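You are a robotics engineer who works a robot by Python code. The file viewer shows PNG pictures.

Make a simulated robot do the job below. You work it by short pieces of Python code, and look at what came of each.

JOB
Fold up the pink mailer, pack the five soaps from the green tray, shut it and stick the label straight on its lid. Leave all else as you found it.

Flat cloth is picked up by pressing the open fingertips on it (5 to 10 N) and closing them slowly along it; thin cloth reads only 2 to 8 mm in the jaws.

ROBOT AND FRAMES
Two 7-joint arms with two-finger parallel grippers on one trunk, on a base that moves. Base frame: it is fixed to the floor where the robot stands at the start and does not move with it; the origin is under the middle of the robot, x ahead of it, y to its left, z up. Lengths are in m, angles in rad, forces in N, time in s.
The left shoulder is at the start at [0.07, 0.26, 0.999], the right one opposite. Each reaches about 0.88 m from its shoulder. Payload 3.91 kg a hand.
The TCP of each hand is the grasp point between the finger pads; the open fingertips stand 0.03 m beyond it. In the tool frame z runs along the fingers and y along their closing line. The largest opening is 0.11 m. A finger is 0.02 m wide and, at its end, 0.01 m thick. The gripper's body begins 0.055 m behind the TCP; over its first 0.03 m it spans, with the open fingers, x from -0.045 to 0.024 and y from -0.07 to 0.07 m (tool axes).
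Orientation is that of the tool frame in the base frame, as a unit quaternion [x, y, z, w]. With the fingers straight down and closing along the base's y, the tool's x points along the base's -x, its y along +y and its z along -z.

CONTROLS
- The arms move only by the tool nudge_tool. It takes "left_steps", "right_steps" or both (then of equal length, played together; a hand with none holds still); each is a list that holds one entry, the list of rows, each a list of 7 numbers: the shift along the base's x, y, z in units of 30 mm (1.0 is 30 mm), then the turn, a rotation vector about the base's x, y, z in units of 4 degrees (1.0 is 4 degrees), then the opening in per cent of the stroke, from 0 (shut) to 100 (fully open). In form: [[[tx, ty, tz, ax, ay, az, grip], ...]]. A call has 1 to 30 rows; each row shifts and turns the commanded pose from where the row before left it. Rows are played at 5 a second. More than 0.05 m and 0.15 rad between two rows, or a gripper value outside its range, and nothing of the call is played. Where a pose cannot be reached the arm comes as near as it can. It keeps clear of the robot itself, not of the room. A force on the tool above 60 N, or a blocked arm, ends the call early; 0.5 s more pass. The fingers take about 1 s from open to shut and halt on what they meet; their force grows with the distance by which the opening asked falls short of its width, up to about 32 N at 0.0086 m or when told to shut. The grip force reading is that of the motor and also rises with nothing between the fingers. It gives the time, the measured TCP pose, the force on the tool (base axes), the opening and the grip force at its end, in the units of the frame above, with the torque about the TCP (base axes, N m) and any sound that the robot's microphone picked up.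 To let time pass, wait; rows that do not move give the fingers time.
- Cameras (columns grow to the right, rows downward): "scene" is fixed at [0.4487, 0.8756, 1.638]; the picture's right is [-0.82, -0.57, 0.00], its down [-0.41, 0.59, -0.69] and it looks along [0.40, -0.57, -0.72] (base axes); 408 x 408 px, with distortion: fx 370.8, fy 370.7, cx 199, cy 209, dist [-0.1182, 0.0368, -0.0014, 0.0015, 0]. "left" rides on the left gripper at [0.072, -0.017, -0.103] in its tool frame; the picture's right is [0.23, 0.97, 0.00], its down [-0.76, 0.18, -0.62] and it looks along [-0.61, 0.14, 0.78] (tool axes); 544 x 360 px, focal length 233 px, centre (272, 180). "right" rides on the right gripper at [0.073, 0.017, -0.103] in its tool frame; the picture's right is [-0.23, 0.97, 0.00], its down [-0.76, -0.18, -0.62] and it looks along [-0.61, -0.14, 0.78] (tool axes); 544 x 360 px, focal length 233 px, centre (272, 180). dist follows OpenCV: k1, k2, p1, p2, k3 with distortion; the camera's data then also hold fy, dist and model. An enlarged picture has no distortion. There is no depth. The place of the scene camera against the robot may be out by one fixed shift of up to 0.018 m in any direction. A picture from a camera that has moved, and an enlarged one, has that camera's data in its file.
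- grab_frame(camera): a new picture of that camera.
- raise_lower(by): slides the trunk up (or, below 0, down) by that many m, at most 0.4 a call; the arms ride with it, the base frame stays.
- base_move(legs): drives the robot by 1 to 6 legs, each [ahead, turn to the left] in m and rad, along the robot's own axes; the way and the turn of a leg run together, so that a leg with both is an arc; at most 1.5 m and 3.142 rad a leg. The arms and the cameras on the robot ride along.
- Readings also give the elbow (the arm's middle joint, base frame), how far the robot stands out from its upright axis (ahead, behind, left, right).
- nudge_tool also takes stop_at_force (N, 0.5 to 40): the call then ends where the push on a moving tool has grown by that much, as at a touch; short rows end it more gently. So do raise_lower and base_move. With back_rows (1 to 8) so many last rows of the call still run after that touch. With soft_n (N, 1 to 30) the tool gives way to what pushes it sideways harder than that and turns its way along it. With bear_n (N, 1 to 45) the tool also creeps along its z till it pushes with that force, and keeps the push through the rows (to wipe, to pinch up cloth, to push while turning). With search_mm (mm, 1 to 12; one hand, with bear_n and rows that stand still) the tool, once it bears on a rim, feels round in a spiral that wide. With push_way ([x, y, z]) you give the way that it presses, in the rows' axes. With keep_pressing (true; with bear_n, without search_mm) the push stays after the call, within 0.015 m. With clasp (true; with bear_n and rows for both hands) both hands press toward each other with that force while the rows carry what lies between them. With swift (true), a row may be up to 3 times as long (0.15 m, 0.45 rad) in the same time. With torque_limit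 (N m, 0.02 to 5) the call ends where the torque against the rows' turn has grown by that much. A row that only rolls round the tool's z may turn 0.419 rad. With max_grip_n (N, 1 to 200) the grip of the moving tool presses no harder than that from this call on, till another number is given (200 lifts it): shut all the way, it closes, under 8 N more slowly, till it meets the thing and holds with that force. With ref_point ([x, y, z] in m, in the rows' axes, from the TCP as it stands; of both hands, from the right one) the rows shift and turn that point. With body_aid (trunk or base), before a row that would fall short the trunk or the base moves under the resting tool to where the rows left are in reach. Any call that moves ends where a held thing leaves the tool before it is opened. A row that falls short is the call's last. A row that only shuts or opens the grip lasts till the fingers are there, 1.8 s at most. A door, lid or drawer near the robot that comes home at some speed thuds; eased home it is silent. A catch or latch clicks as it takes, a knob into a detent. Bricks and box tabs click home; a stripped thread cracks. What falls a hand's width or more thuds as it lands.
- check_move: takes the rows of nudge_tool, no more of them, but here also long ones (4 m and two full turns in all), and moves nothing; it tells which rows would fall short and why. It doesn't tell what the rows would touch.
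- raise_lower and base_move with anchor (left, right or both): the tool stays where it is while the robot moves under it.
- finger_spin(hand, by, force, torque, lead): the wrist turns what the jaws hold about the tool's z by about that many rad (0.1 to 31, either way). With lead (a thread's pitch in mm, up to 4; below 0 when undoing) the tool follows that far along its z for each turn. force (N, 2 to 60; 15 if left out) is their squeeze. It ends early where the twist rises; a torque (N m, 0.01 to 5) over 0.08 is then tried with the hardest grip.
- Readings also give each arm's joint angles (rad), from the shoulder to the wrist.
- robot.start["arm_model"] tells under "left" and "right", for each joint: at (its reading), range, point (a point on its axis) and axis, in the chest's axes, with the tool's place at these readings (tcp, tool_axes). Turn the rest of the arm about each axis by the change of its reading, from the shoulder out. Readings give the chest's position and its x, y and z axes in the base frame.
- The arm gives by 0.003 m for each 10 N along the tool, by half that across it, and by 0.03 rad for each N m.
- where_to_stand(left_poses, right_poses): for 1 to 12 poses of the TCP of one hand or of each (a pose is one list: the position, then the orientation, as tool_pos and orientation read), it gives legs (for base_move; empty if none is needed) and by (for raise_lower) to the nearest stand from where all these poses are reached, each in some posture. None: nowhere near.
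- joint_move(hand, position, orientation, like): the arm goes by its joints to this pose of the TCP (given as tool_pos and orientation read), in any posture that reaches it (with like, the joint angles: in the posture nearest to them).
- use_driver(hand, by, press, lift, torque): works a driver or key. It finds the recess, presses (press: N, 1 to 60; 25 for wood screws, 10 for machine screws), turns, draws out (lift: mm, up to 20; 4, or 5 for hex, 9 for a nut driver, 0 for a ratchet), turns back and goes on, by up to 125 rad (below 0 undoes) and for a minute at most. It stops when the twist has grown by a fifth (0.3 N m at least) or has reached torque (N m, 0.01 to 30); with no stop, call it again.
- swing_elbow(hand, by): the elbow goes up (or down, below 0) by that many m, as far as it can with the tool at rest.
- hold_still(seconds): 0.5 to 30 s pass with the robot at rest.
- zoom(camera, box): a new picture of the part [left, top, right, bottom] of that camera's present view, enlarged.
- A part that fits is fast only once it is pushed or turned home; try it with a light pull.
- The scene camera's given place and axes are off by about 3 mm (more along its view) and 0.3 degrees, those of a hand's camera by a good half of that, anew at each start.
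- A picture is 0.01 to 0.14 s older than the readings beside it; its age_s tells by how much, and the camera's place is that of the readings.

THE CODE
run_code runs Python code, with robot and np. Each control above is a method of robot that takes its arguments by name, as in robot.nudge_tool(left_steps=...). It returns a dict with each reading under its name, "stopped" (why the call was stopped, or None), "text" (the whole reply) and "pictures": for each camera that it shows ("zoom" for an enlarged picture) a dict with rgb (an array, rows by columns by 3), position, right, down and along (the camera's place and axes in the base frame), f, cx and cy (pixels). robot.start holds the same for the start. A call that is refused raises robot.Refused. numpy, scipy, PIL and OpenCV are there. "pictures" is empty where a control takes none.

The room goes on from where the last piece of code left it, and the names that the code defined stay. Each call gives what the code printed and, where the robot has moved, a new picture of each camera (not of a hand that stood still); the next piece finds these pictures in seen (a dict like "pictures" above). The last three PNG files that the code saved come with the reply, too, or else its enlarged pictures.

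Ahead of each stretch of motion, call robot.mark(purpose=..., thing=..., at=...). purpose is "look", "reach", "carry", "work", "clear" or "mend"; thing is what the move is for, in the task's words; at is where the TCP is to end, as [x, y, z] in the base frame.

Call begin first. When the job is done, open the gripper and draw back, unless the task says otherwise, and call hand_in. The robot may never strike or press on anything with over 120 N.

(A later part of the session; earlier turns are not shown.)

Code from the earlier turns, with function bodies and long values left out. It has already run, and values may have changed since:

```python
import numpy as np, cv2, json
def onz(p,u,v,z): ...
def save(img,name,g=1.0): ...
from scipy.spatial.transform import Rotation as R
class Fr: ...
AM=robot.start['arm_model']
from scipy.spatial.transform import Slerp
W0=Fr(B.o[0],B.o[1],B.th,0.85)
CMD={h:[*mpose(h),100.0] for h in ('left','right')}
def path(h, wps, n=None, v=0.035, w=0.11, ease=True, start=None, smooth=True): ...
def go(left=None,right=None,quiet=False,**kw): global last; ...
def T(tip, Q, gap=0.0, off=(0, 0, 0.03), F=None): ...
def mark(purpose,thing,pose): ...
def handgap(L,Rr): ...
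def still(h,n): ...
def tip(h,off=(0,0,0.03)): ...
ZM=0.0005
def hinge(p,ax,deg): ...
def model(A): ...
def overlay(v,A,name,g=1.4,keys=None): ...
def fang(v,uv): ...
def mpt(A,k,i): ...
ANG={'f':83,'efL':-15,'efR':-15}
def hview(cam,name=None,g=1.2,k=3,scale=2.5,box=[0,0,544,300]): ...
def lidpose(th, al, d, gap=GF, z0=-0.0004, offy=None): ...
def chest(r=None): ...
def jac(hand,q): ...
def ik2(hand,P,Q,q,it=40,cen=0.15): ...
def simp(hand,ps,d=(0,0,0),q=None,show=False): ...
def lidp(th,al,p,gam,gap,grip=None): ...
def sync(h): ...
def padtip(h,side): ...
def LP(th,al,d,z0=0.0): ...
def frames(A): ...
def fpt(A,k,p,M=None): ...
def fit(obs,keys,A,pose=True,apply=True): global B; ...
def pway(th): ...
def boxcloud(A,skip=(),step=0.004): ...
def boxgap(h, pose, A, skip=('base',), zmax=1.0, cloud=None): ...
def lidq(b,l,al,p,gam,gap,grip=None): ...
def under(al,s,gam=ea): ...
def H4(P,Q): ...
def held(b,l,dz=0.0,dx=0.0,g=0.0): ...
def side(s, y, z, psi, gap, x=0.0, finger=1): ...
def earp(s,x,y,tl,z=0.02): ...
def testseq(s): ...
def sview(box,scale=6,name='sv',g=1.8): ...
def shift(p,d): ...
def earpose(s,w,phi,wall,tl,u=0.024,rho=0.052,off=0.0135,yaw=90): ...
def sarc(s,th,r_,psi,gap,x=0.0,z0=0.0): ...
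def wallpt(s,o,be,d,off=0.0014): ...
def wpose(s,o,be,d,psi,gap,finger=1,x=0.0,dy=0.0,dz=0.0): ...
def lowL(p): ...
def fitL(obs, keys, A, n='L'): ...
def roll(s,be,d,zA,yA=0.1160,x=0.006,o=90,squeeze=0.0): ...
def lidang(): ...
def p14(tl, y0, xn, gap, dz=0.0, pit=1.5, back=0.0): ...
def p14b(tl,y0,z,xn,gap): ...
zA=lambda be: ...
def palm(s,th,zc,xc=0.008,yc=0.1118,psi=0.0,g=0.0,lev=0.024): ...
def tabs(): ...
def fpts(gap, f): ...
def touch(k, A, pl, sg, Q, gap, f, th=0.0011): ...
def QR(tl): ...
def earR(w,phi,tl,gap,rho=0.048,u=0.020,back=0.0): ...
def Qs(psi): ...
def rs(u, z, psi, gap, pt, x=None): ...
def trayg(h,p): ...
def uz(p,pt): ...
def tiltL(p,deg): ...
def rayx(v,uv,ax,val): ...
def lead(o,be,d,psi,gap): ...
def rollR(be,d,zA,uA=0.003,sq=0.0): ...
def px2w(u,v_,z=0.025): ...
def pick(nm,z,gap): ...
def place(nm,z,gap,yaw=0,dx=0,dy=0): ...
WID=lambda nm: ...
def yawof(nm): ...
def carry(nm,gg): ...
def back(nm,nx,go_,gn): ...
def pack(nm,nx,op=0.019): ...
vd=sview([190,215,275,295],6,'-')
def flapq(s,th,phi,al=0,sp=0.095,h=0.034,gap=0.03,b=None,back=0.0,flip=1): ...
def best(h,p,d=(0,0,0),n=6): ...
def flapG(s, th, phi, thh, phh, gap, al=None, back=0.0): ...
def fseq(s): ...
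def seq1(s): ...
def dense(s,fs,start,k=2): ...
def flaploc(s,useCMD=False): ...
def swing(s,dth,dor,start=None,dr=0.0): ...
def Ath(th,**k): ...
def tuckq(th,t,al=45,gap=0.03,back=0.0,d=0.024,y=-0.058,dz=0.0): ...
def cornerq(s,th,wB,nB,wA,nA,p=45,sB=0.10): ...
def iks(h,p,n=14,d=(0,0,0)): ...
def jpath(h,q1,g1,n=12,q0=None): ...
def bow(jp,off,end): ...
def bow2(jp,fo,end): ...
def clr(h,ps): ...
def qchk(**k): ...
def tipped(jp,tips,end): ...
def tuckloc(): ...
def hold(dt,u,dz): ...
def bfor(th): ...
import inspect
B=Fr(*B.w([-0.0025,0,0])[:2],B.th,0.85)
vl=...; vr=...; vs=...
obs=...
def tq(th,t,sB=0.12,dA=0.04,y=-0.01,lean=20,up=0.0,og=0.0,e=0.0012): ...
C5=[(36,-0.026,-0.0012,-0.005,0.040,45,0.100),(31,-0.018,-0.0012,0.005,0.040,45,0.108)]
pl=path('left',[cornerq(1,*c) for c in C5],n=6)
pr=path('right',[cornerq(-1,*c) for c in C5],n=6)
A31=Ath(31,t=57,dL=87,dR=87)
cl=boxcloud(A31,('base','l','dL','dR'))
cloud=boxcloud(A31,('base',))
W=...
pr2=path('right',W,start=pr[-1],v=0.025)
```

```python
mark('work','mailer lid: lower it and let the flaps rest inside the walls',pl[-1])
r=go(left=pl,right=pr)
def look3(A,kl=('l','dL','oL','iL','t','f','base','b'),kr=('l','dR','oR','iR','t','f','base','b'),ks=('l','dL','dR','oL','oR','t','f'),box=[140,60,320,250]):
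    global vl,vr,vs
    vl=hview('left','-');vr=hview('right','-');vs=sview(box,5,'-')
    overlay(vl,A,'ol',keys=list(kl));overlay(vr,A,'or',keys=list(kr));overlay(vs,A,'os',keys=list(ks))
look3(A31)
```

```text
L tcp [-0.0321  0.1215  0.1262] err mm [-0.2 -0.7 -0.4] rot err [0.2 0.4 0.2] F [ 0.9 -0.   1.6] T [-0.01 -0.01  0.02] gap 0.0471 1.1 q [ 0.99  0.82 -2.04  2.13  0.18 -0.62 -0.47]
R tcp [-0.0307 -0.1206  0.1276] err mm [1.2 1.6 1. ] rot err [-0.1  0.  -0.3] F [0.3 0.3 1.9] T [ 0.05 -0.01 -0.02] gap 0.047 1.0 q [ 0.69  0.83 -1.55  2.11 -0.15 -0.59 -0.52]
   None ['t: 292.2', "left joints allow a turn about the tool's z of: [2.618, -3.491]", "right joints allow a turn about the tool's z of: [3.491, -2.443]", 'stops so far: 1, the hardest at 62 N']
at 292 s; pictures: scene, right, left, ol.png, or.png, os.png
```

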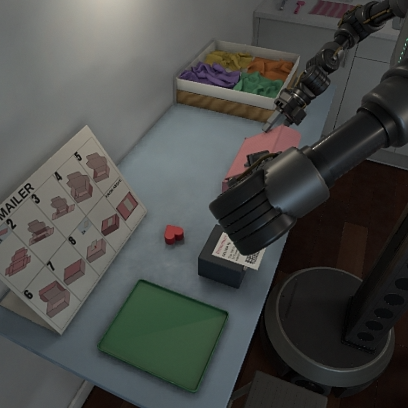

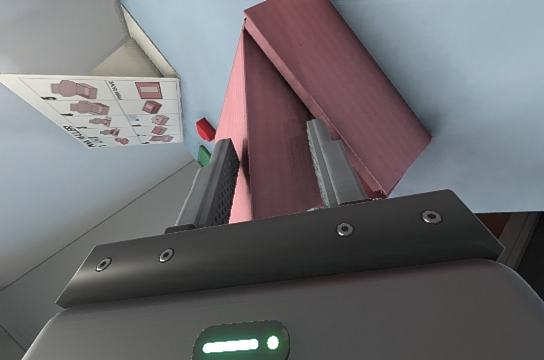

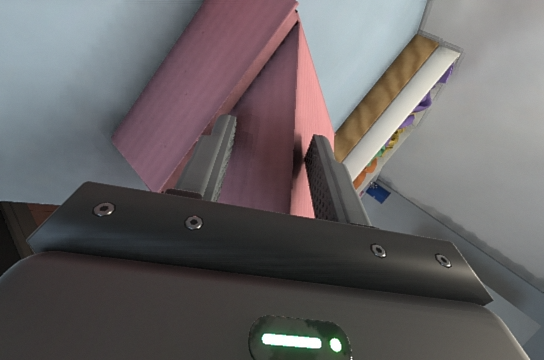

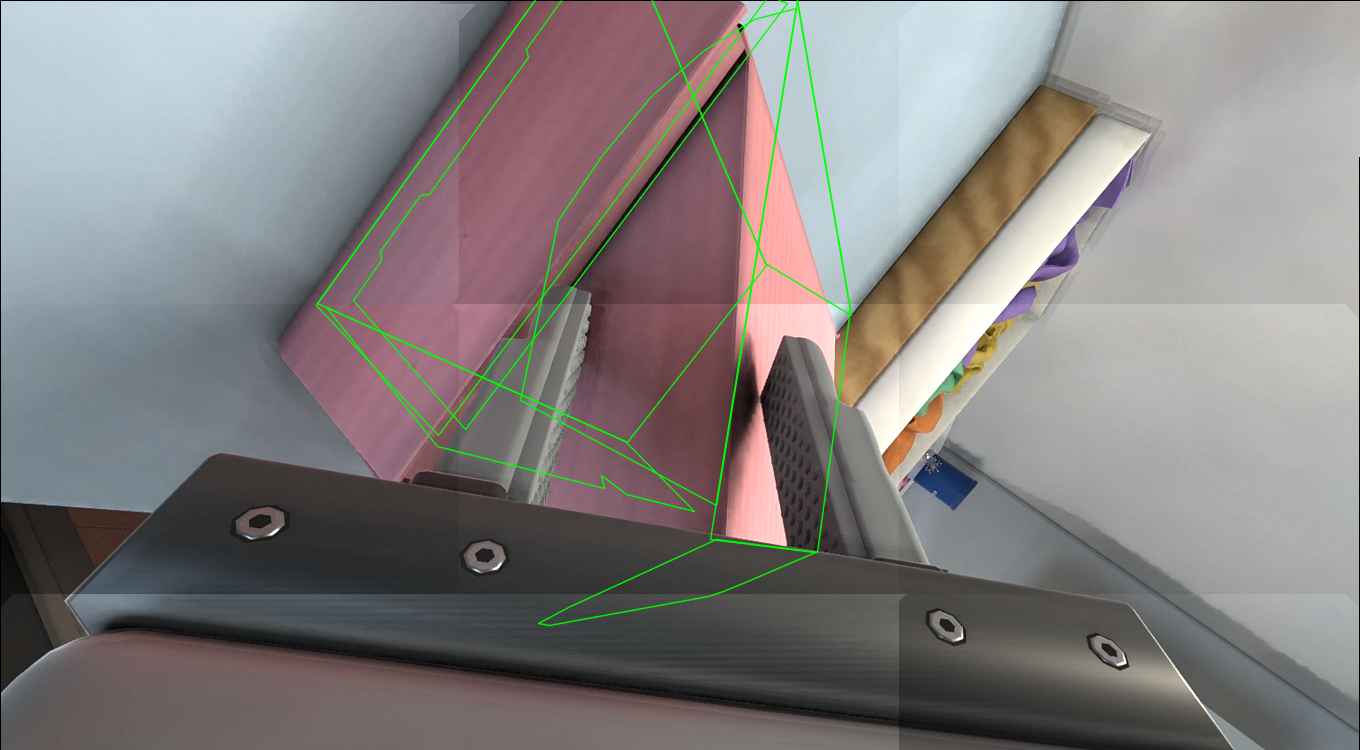

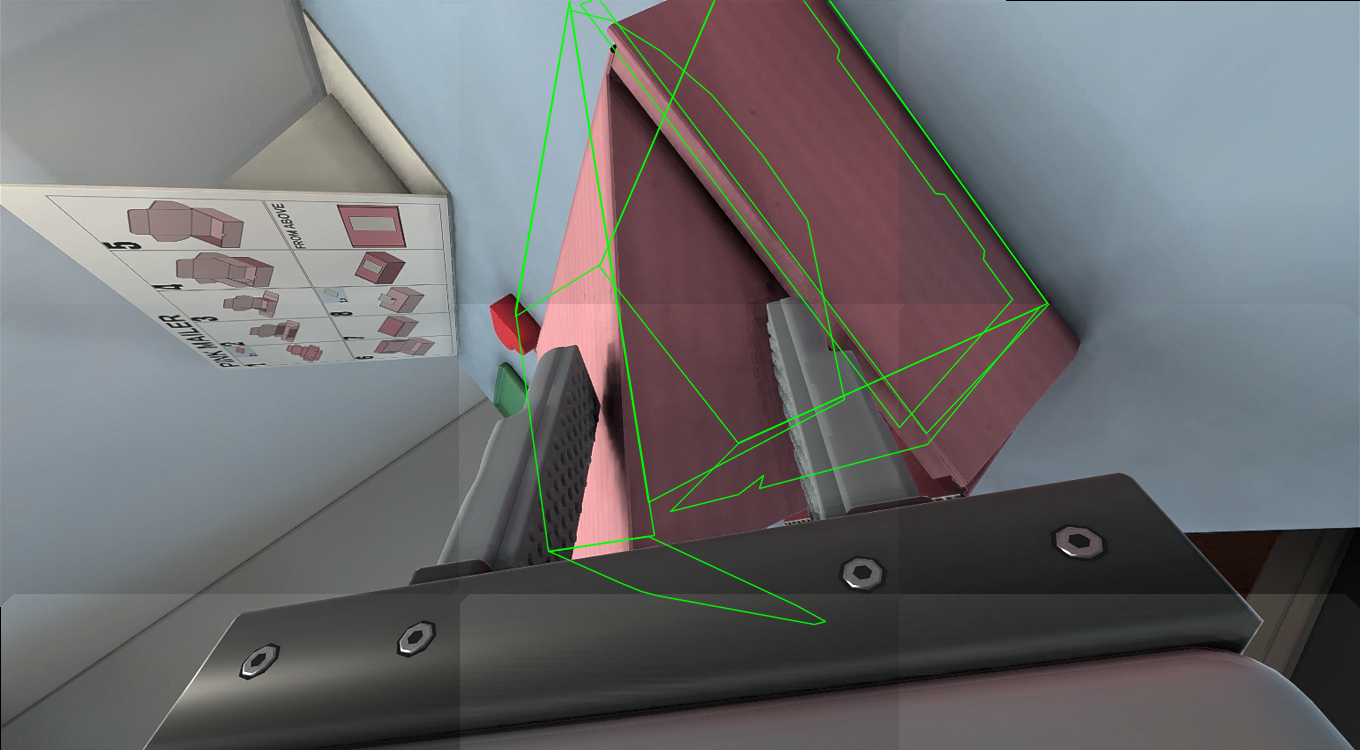

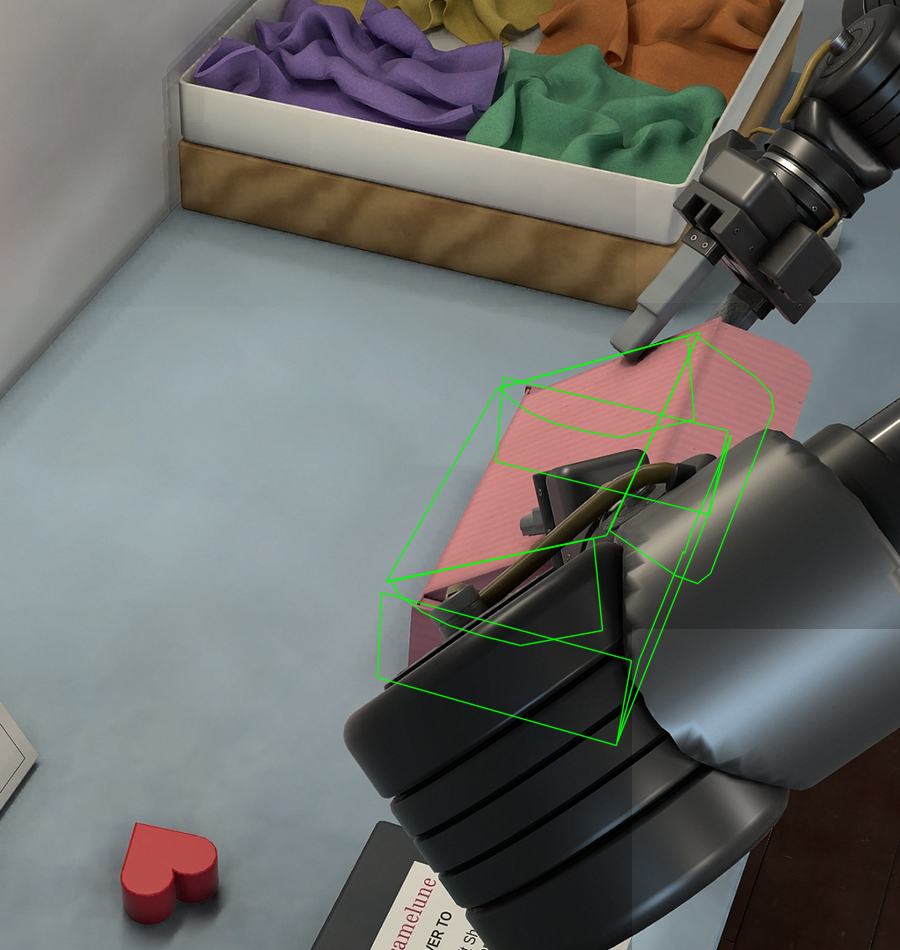

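```python
ANG.update(Ath(37,dL=88,dR=88))
obs=[(vl,(280,351),'base',(-0.075,0.116,0)),(vl,(744,8),'oL',(0.075,0.184,0)),(vr,(1080,347),'base',(-0.075,-0.116,0)),(vr,(608,27),'oR',(0.075,-0.184,0)),
(vs,(719,319),'l',(0.287,-0.104,0)),(vs,(811,374),'t',(0.349,-0.081,0)),(vs,(412,603),'oL',(0.075,0.184,0))]
r=fit(obs,['l','t'],ANG,True,True)
print(W0.l(B.o), np.degrees(B.th-W0.th), 180-ANG['b']-ANG['l'], ZM)
overlay(vl,ANG,'ol',keys=['l','dL','oL','iL','t','f','base','b']);overlay(vr,ANG,'or',keys=['l','dR','oR','iR','t','f','base','b']);overlay(vs,ANG,'os',keys=['l','dL','dR','oL','oR','t','f'])
for h in('left','right'): print(h,padtip(h,1).round(4),padtip(h,-1).round(4))
Ml=np.linalg.inv(frames(ANG)['l'])
for h in('left','right'):
    for sg in(1,-1): print(h,sg,(Ml@np.r_[tip(h,(-0.01,sg*0.0235,0.03)),1])[:3].round(4)-[0.1425,0,0])
```

```text
pose [-17.67   1.46   0.55] {'l': np.float64(55.0), 't': np.float64(42.5)} res mm [-1.2 -0.5 -0.5  2.5 -0.  -0.7  1.5 -0.1 -1.1  1.3 -0.7 -0.3 -1.5 -0. ]
[-0.02379937 -0.00126889  0.        ] 1.456144403577167 35.970840769596364 0.0005
left [0.0099 0.0901 0.1237] [-0.0113  0.1133  0.0887]
right [-0.0118 -0.1149  0.0902] [ 0.0096 -0.0923  0.1253]
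left 1 [ 0.0925  0.084  -0.0015]
left -1 [0.0891 0.1072 0.0392]
right 1 [ 0.0903 -0.1087  0.0383]
right -1 [ 0.0935 -0.086  -0.0027]
at 292 s; pictures: ol.png, or.png, os.png
```

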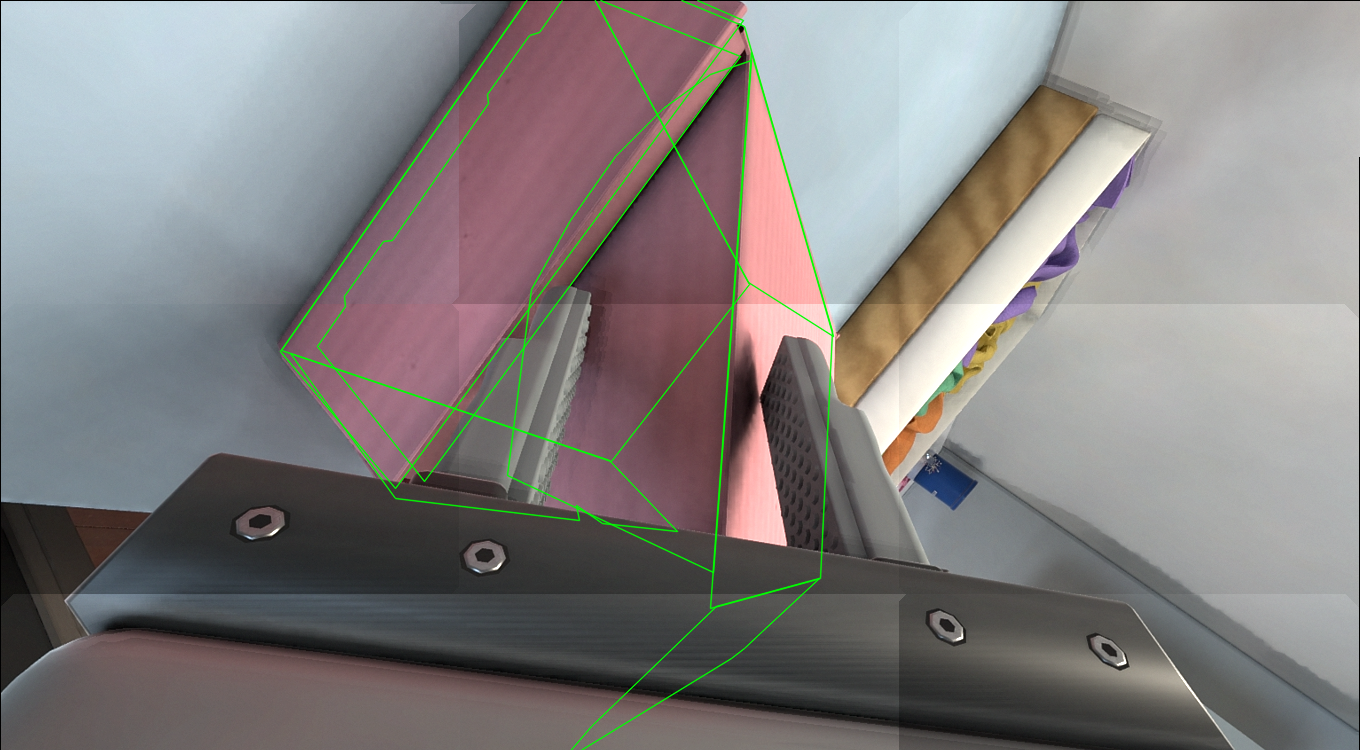

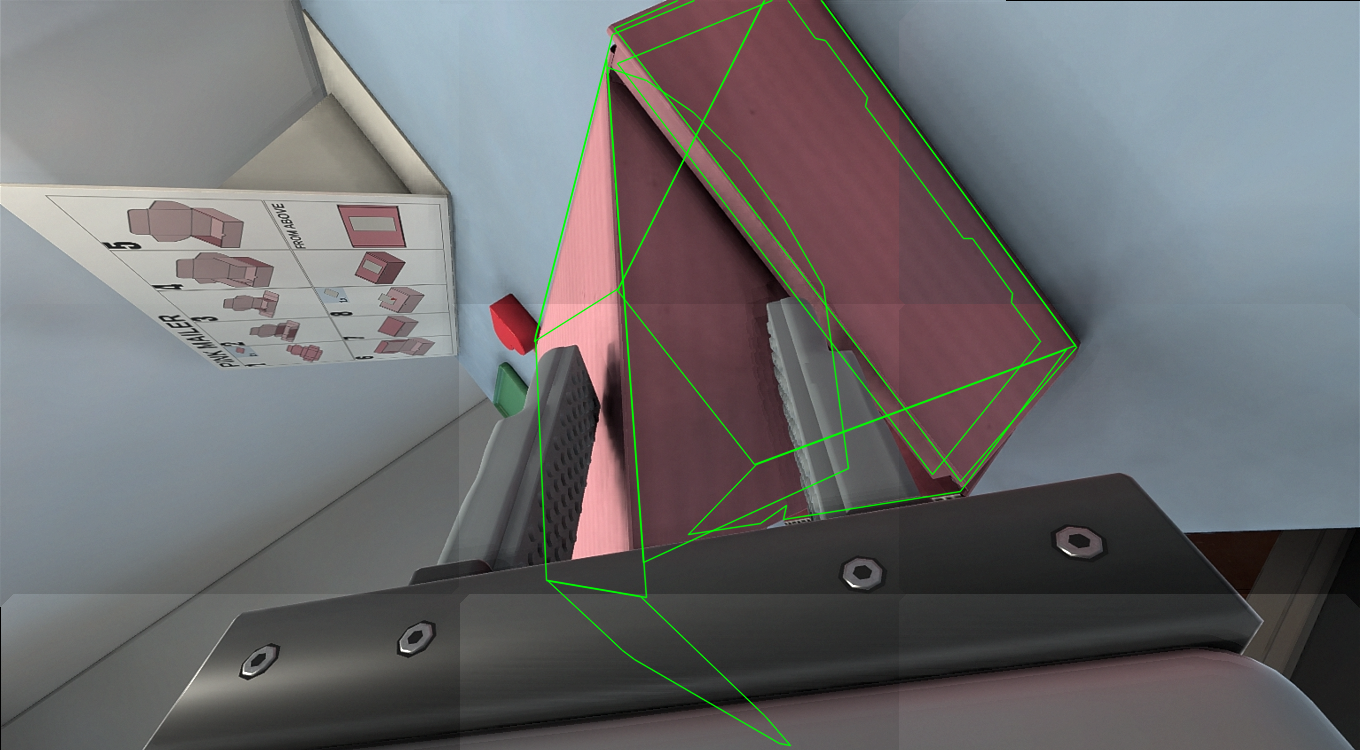

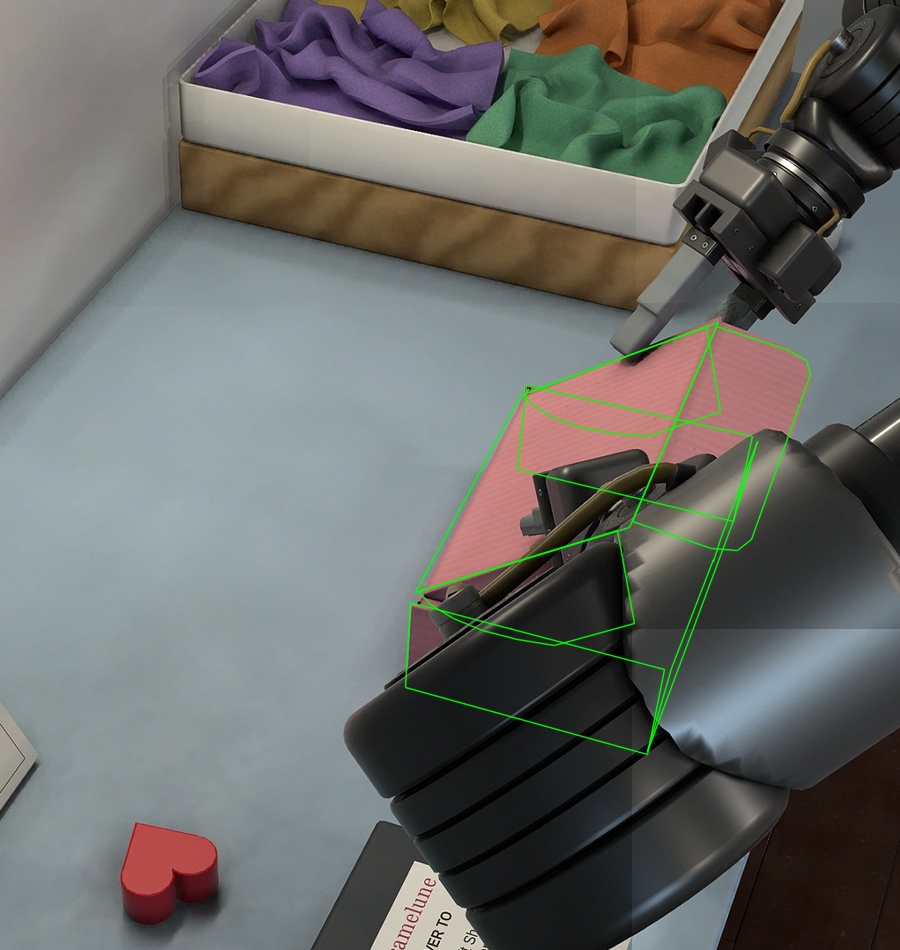

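```python
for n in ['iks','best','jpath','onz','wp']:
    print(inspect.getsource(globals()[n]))
print(np.round(AM['left']['range'],2))
LC=np.array([W0.l(onz(vd,np.array(u)/2,0.85+0.0705)) for u in [(394,206),(921,375),(812,663),(261,475)]])
print(LC.round(4))
save(vd['rgb'],'vd',1.5)
```

```text
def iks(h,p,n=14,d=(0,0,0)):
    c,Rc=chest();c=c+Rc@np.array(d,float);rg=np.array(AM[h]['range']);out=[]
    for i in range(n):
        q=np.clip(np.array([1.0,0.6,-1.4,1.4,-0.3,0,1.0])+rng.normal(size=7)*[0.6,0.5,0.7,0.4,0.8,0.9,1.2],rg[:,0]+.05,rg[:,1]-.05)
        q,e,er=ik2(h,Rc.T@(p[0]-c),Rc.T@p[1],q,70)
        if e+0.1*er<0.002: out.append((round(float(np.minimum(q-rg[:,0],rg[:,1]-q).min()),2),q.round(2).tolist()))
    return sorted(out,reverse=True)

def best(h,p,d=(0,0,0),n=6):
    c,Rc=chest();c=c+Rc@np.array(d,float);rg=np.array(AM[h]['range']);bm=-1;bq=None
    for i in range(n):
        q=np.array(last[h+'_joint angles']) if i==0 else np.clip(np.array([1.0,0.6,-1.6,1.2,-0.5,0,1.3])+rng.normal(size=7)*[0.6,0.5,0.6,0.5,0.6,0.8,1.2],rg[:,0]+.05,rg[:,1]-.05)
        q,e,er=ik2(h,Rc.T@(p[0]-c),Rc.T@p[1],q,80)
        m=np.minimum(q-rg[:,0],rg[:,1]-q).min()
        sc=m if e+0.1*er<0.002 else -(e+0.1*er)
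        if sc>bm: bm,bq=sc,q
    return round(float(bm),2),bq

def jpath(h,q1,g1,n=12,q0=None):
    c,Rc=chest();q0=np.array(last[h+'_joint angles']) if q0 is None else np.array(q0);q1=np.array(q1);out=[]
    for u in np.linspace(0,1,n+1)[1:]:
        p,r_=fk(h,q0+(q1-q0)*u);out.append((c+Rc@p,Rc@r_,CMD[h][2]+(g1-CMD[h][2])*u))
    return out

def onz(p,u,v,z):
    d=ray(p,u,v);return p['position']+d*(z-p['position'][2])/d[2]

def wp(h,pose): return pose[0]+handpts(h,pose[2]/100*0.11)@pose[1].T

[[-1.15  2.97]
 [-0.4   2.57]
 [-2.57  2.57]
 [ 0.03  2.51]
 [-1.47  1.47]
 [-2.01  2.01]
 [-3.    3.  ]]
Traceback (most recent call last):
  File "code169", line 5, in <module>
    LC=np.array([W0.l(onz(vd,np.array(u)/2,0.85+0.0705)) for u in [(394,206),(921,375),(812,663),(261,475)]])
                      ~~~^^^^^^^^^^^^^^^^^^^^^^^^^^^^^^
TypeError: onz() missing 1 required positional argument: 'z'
at 292 s; pictures: none, as the robot has not moved
```

```python
LC=np.array([W0.l(onz(vd,u[0]/2,u[1]/2,0.85+0.0705)) for u in [(394,206),(921,375),(812,663),(261,475)]])
print(LC.round(4))
save(vd['rgb'],'vd',1.5)
def QL(phi,pitch,side):
    f,p=np.radians(phi),np.radians(pitch);zt=np.array([np.cos(f)*np.cos(p),np.sin(f)*np.cos(p),-np.sin(p)]);xt=side*np.array([-np.sin(f),np.cos(f),0])
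    return np.c_[xt,np.cross(zt,xt),zt]
for side in(1,-1):
  for phi in(0,-25,-50,-75):
    for pit in(0,20):
        p1=T((-0.112,0.335,0.0705),QL(phi,pit,side),0.02,F=W0);p2=T((-0.06,-0.0,0.085),QL(phi,pit,side),0.0,F=W0)
        a1=iks('left',p1,8);a2=iks('left',p2,8)
        print(side,phi,pit,a1[:1],a2[:1])
```

```text
[[-0.0235  0.2981  0.0705]
 [-0.1379  0.2977  0.0705]
 [-0.1382  0.3737  0.0705]
 [-0.024   0.3741  0.0705]]
1 0 0 [(0.45, [-0.52, 0.58, -0.74, 1.65, 1.02, 0.39, -0.99])] [(0.31, [-0.28, -0.09, -1.01, 1.4, 1.04, 0.37, -1.51])]
1 0 20 [(0.51, [-0.53, 0.77, -0.83, 1.98, 0.96, -0.11, -1.12])] [(0.34, [-0.29, -0.06, -1.06, 1.71, 1.08, -0.13, -1.76])]
1 -25 0 [(0.45, [-0.34, 0.87, -1.04, 1.52, 1.02, 0.56, -0.74])] [(0.65, [-0.13, 0.27, -1.21, 1.61, 0.82, 0.2, -1.4])]
1 -25 20 [(0.59, [-0.23, 1.11, -1.24, 1.87, 0.88, 0.11, -0.87])] [(0.54, [-0.02, 0.33, -1.36, 1.88, 0.93, -0.38, -1.52])]
1 -50 0 [(0.71, [-0.45, 0.83, -0.34, 1.43, -0.17, 0.99, -1.21])] [(0.87, [0.15, 0.52, -1.42, 1.65, 0.58, 0.24, -1.16])]
1 -50 20 [(0.79, [0.2, 1.24, -1.62, 1.71, 0.68, 0.45, -0.78])] [(0.59, [0.26, 0.6, -1.48, 1.92, 0.46, -0.32, -1.17])]
1 -75 0 [(0.71, [0.09, 0.96, -0.86, 1.13, -0.66, 1.29, -1.56])] [(0.97, [0.35, 0.6, -1.4, 1.55, 0.12, 0.51, -1.07])]
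1 -75 20 [(0.97, [0.41, 1.23, -1.57, 1.54, 0.13, 0.83, -0.99])] [(0.71, [0.02, 0.43, -0.57, 1.78, -0.76, -0.09, -1.29])]
-1 0 0 [(0.57, [-0.57, 0.53, -0.61, 1.67, 0.9, 0.43, 2.1])] [(0.31, [-0.29, -0.1, -0.99, 1.4, 1.02, 0.38, 1.62])]
-1 0 20 [(0.47, [-0.51, 0.79, -0.88, 1.97, 1.0, -0.12, 2.03])] [(0.32, [-0.31, -0.08, -1.02, 1.72, 1.03, -0.11, 1.37])]
-1 -25 0 [(0.67, [-0.48, 0.81, -0.75, 1.56, 0.77, 0.64, 2.29])] [(0.65, [-0.19, 0.25, -1.1, 1.62, 0.71, 0.23, 1.69])]
-1 -25 20 [(0.59, [-0.23, 1.11, -1.24, 1.87, 0.88, 0.11, 2.27])] [(0.62, [-0.11, 0.31, -1.22, 1.89, 0.81, -0.35, 1.58])]
-1 -50 0 [(0.73, [-0.42, 0.88, -0.48, 1.43, 0.04, 0.99, 2.05])] [(0.86, [0.1, 0.52, -1.34, 1.65, 0.51, 0.25, 1.95])]
-1 -50 20 [(0.7, [-0.03, 1.23, -1.3, 1.72, 0.53, 0.47, 2.3])] [(0.59, [0.25, 0.6, -1.47, 1.92, 0.45, -0.31, 1.96])]
-1 -75 0 [(0.71, [0.08, 0.99, -0.94, 1.17, -0.41, 1.3, 1.77])] [(0.96, [0.2, 0.55, -1.07, 1.55, -0.2, 0.51, 1.91])]
-1 -75 20 [(0.97, [0.19, 1.22, -1.2, 1.54, -0.11, 0.83, 2.03])] [(0.7, [0.72, 0.67, -1.85, 1.81, 0.23, -0.01, 2.26])]
at 292 s; pictures: vd.png
```

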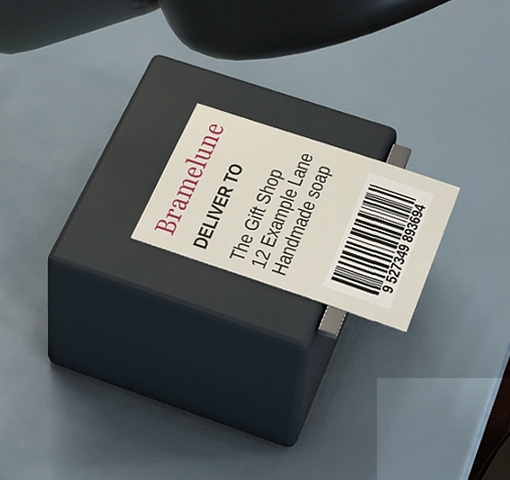

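```python
cloud=boxcloud(ANG,('base',))
kw=dict(sB=0.12,dA=0.043)
c0=tuple(CMD['right'])
W=[shift(c0,(-0.008,-0.016,0.016)),tq(33,68,y=-0.124,up=0.034,lean=38,**kw)[0],tq(33,68,y=-0.07,up=0.038,lean=33,**kw)[0],tq(33,68,y=-0.015,up=0.032,lean=30,**kw)[0]]
pr2=path('right',W,v=0.028)
print(len(pr2),[boxgap('right',p,ANG,cloud=cloud) for p in pr2])
print(tq(33,68,y=-0.015,lean=30,**kw)[2:])
print(min(handgap(CMD['left'],p) for p in pr2))
rest=path('right',[tq(th,t,y=-0.015,lean=30,**kw)[0] for th,t in((33,68),(31,85),(29,101),(22.5,101))],start=pr2[-1])
print(qchk(right=pr2+rest),simp('right',pr2+rest))
```

```text
16 [(7, 4), (13, 4), (18, 4), (20, 0), (23, 0), (23, 0), (19, 0), (17, 0), (17, 0), (20, 0), (22, 0), (12, 0), (12, 0), (10, 0), (8, 0), (6, 0)]
(np.float64(11.23369536107377), np.float64(0.05822843815334663))
0.09431413863550939
every row is in reach (np.float64(0.0), np.float64(0.174), array([ 0.24614393,  0.47313854, -1.49873464,  2.13438183,  0.67162915,
       -0.9165375 , -0.92568471]))
at 292 s; pictures: scene
```

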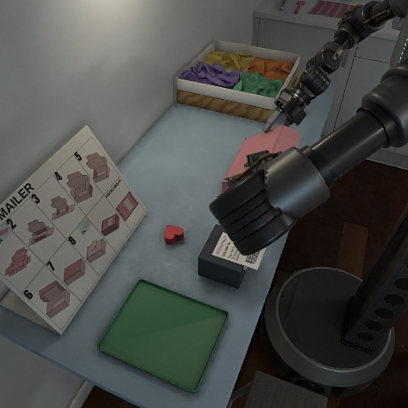

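```python
W=[shift(c0,(-0.008,-0.016,0.016)),tq(33,68,y=-0.124,up=0.038,lean=38,**kw)[0],tq(33,68,y=-0.07,up=0.043,lean=33,**kw)[0],tq(33,68,y=-0.015,up=0.035,lean=30,**kw)[0]]
pr2=path('right',W,v=0.028)
t=qchk(right=pr2);print(t,clr('right',pr2))
if t.startswith('every'):
    mark('reach','mailer lid and its tuck',pr2[-1])
    r=go(right=pr2)
    look3(ANG)
```

```text
every row is in reach 7
R tcp [-0.0644 -0.0217  0.1959] err mm [ 1.4 -0.4  2. ] rot err [-0.   0.3  0.2] F [-0.2 -0.1 -0.3] T [-0.02  0.03  0.03] gap 0.0581 0.2 q [ 1.18  0.38 -1.69  2.25 -1.   -0.69  1.48]
   None ['t: 296.1', "right joints allow a turn about the tool's z of: [1.396, -4.538]", 'stops so far: 1, the hardest at 62 N']
at 296 s; pictures: scene, right, ol.png, or.png, os.png
```

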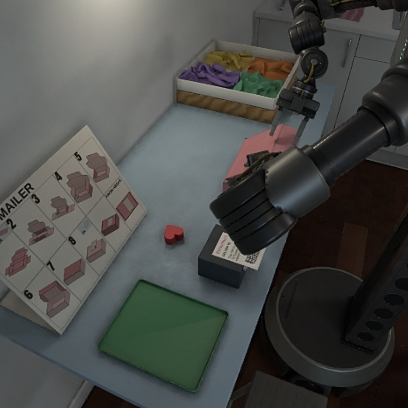

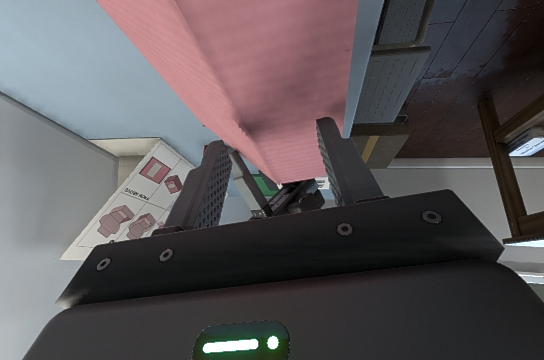

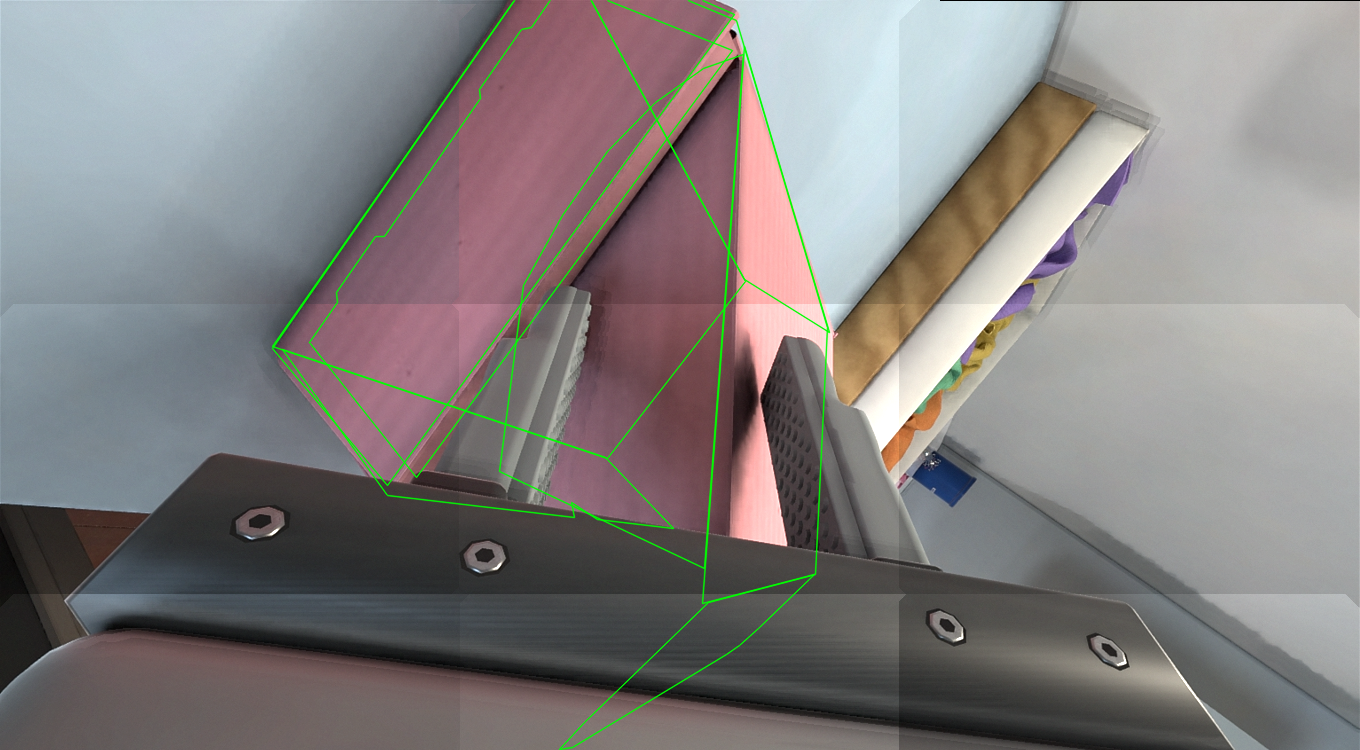

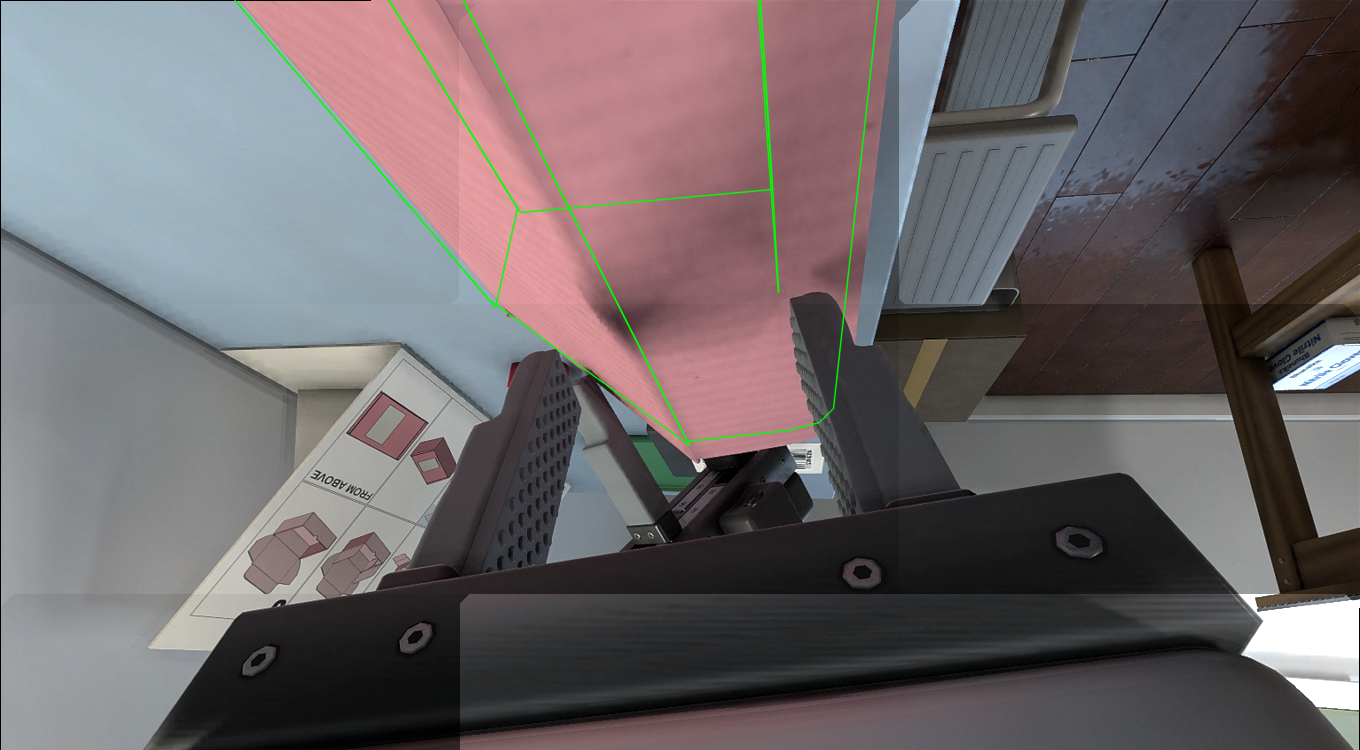

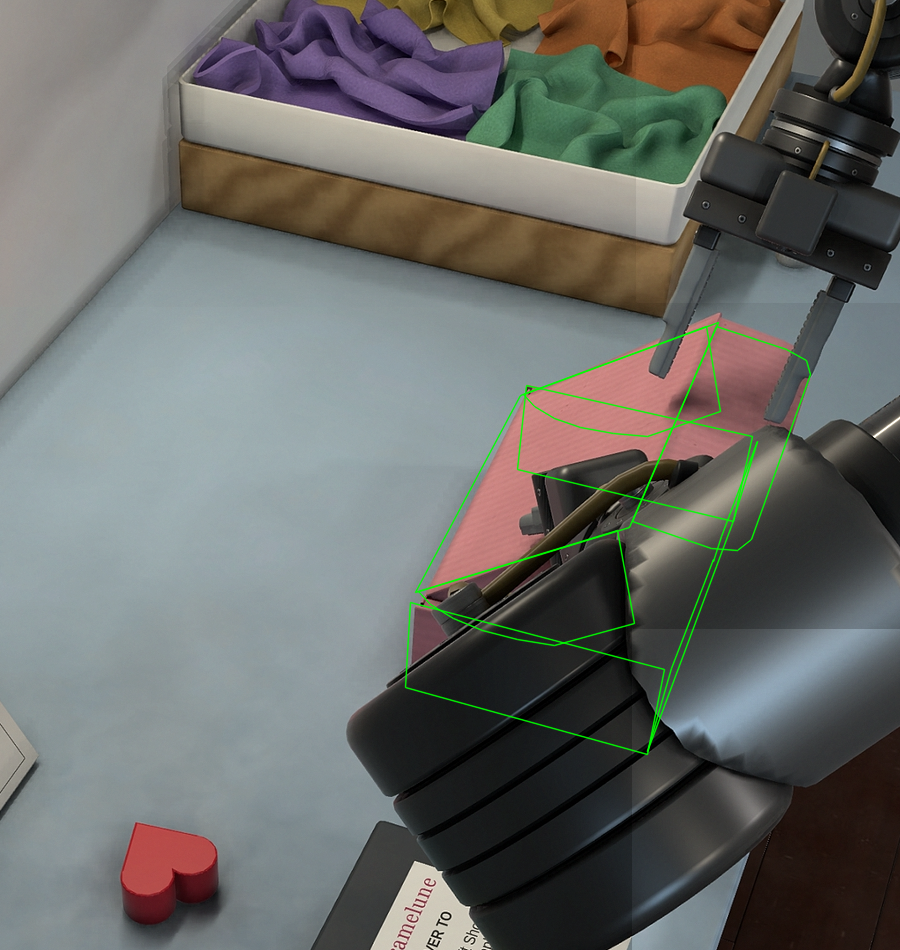

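```python
B=Fr(*B.w([-0.0015,0,0])[:2],B.th,0.85);ANG.update(Ath(37.5))
pr=path('right',[tq(33,68,y=-0.015,lean=30,**kw)[0]],n=6)
def QB(l):
    l=np.radians(l);zt=np.array([0,-np.sin(l),-np.cos(l)]);xt=np.array([0,np.cos(l),-np.sin(l)]);return np.c_[xt,np.cross(zt,xt),zt]
g=0.047;offA=(0,-g/2-0.010,0.03)
A33=Ath(33,t=68);cloud=boxcloud(Ath(35,t=68),('base',))
c0=tuple(CMD['left'])
Qm=Slerp([0,1],R.from_matrix([B.R.T@c0[1],QB(33)]))([0.45,0.8]).as_matrix()
W=[shift(c0,(0.004,0.014,0.016)),T((0.055,0.122,0.100),Qm[0],g,offA),T((0.094,0.075,0.085),Qm[1],g,offA),T((0.090,0.010,0.062),QB(33),g,offA),T((0.0795,-0.015,0.058),QB(33),g,offA)]
pl=path('left',W,v=0.03)
print(len(pl),[boxgap('left',p,ANG,cloud=cloud) for p in pl])
print(min(handgap(p,pr[-1]) for p in pl))
print(qchk(left=still('left',6)+pl,right=pr+[pr[-1]]*len(pl)),simp('left',pl))
print(fpt(A33,'b',(0.1425,0,-0.0005)),fpt(A33,'b',(0.125,0,-0.0005)))
```

```text
14 [(14, 4), (19, 4), (19, 4), (17, 4), (16, 4), (17, 4), (21, 4), (23, 4), (23, 4), (23, 4), (20, 4), (13, 5), (5, 5), (2, 5)]
0.07987352794068046
every row is in reach (np.float64(0.0), np.float64(0.356), array([ 0.98734104,  0.2959028 , -1.44397786,  1.29440246, -0.88655242,
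       -0.13159613,  0.78451513]))
[0.07668661 0.         0.06847219] [0.07638119 0.         0.05097486]
at 296 s; pictures: scene
```

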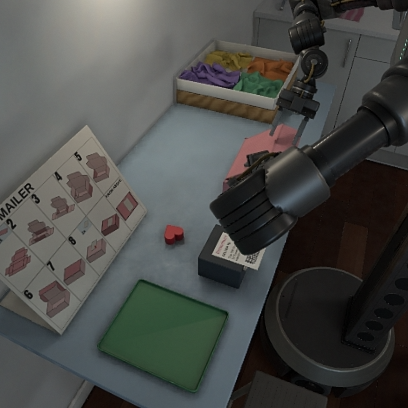

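```python
mark('work','mailer tuck: start folding it and hold the lid down',pr[-1])
r=go(right=pr)
look3(A33)
```

```text
R tcp [-0.0583 -0.0211  0.1601] err mm [0.6 0.2 0.5] rot err [-0.4  0.3  0.3] F [-2.4  1.3  2.8] T [0.05 0.07 0.03] gap 0.0586 2.2 q [ 1.09  0.41 -1.69  2.16 -0.92 -0.71  1.3 ]
   None ['t: 297.6', "right joints allow a turn about the tool's z of: [1.745, -4.363]", 'stops so far: 1, the hardest at 62 N']
at 298 s; pictures: scene, right, ol.png, or.png, os.png
```

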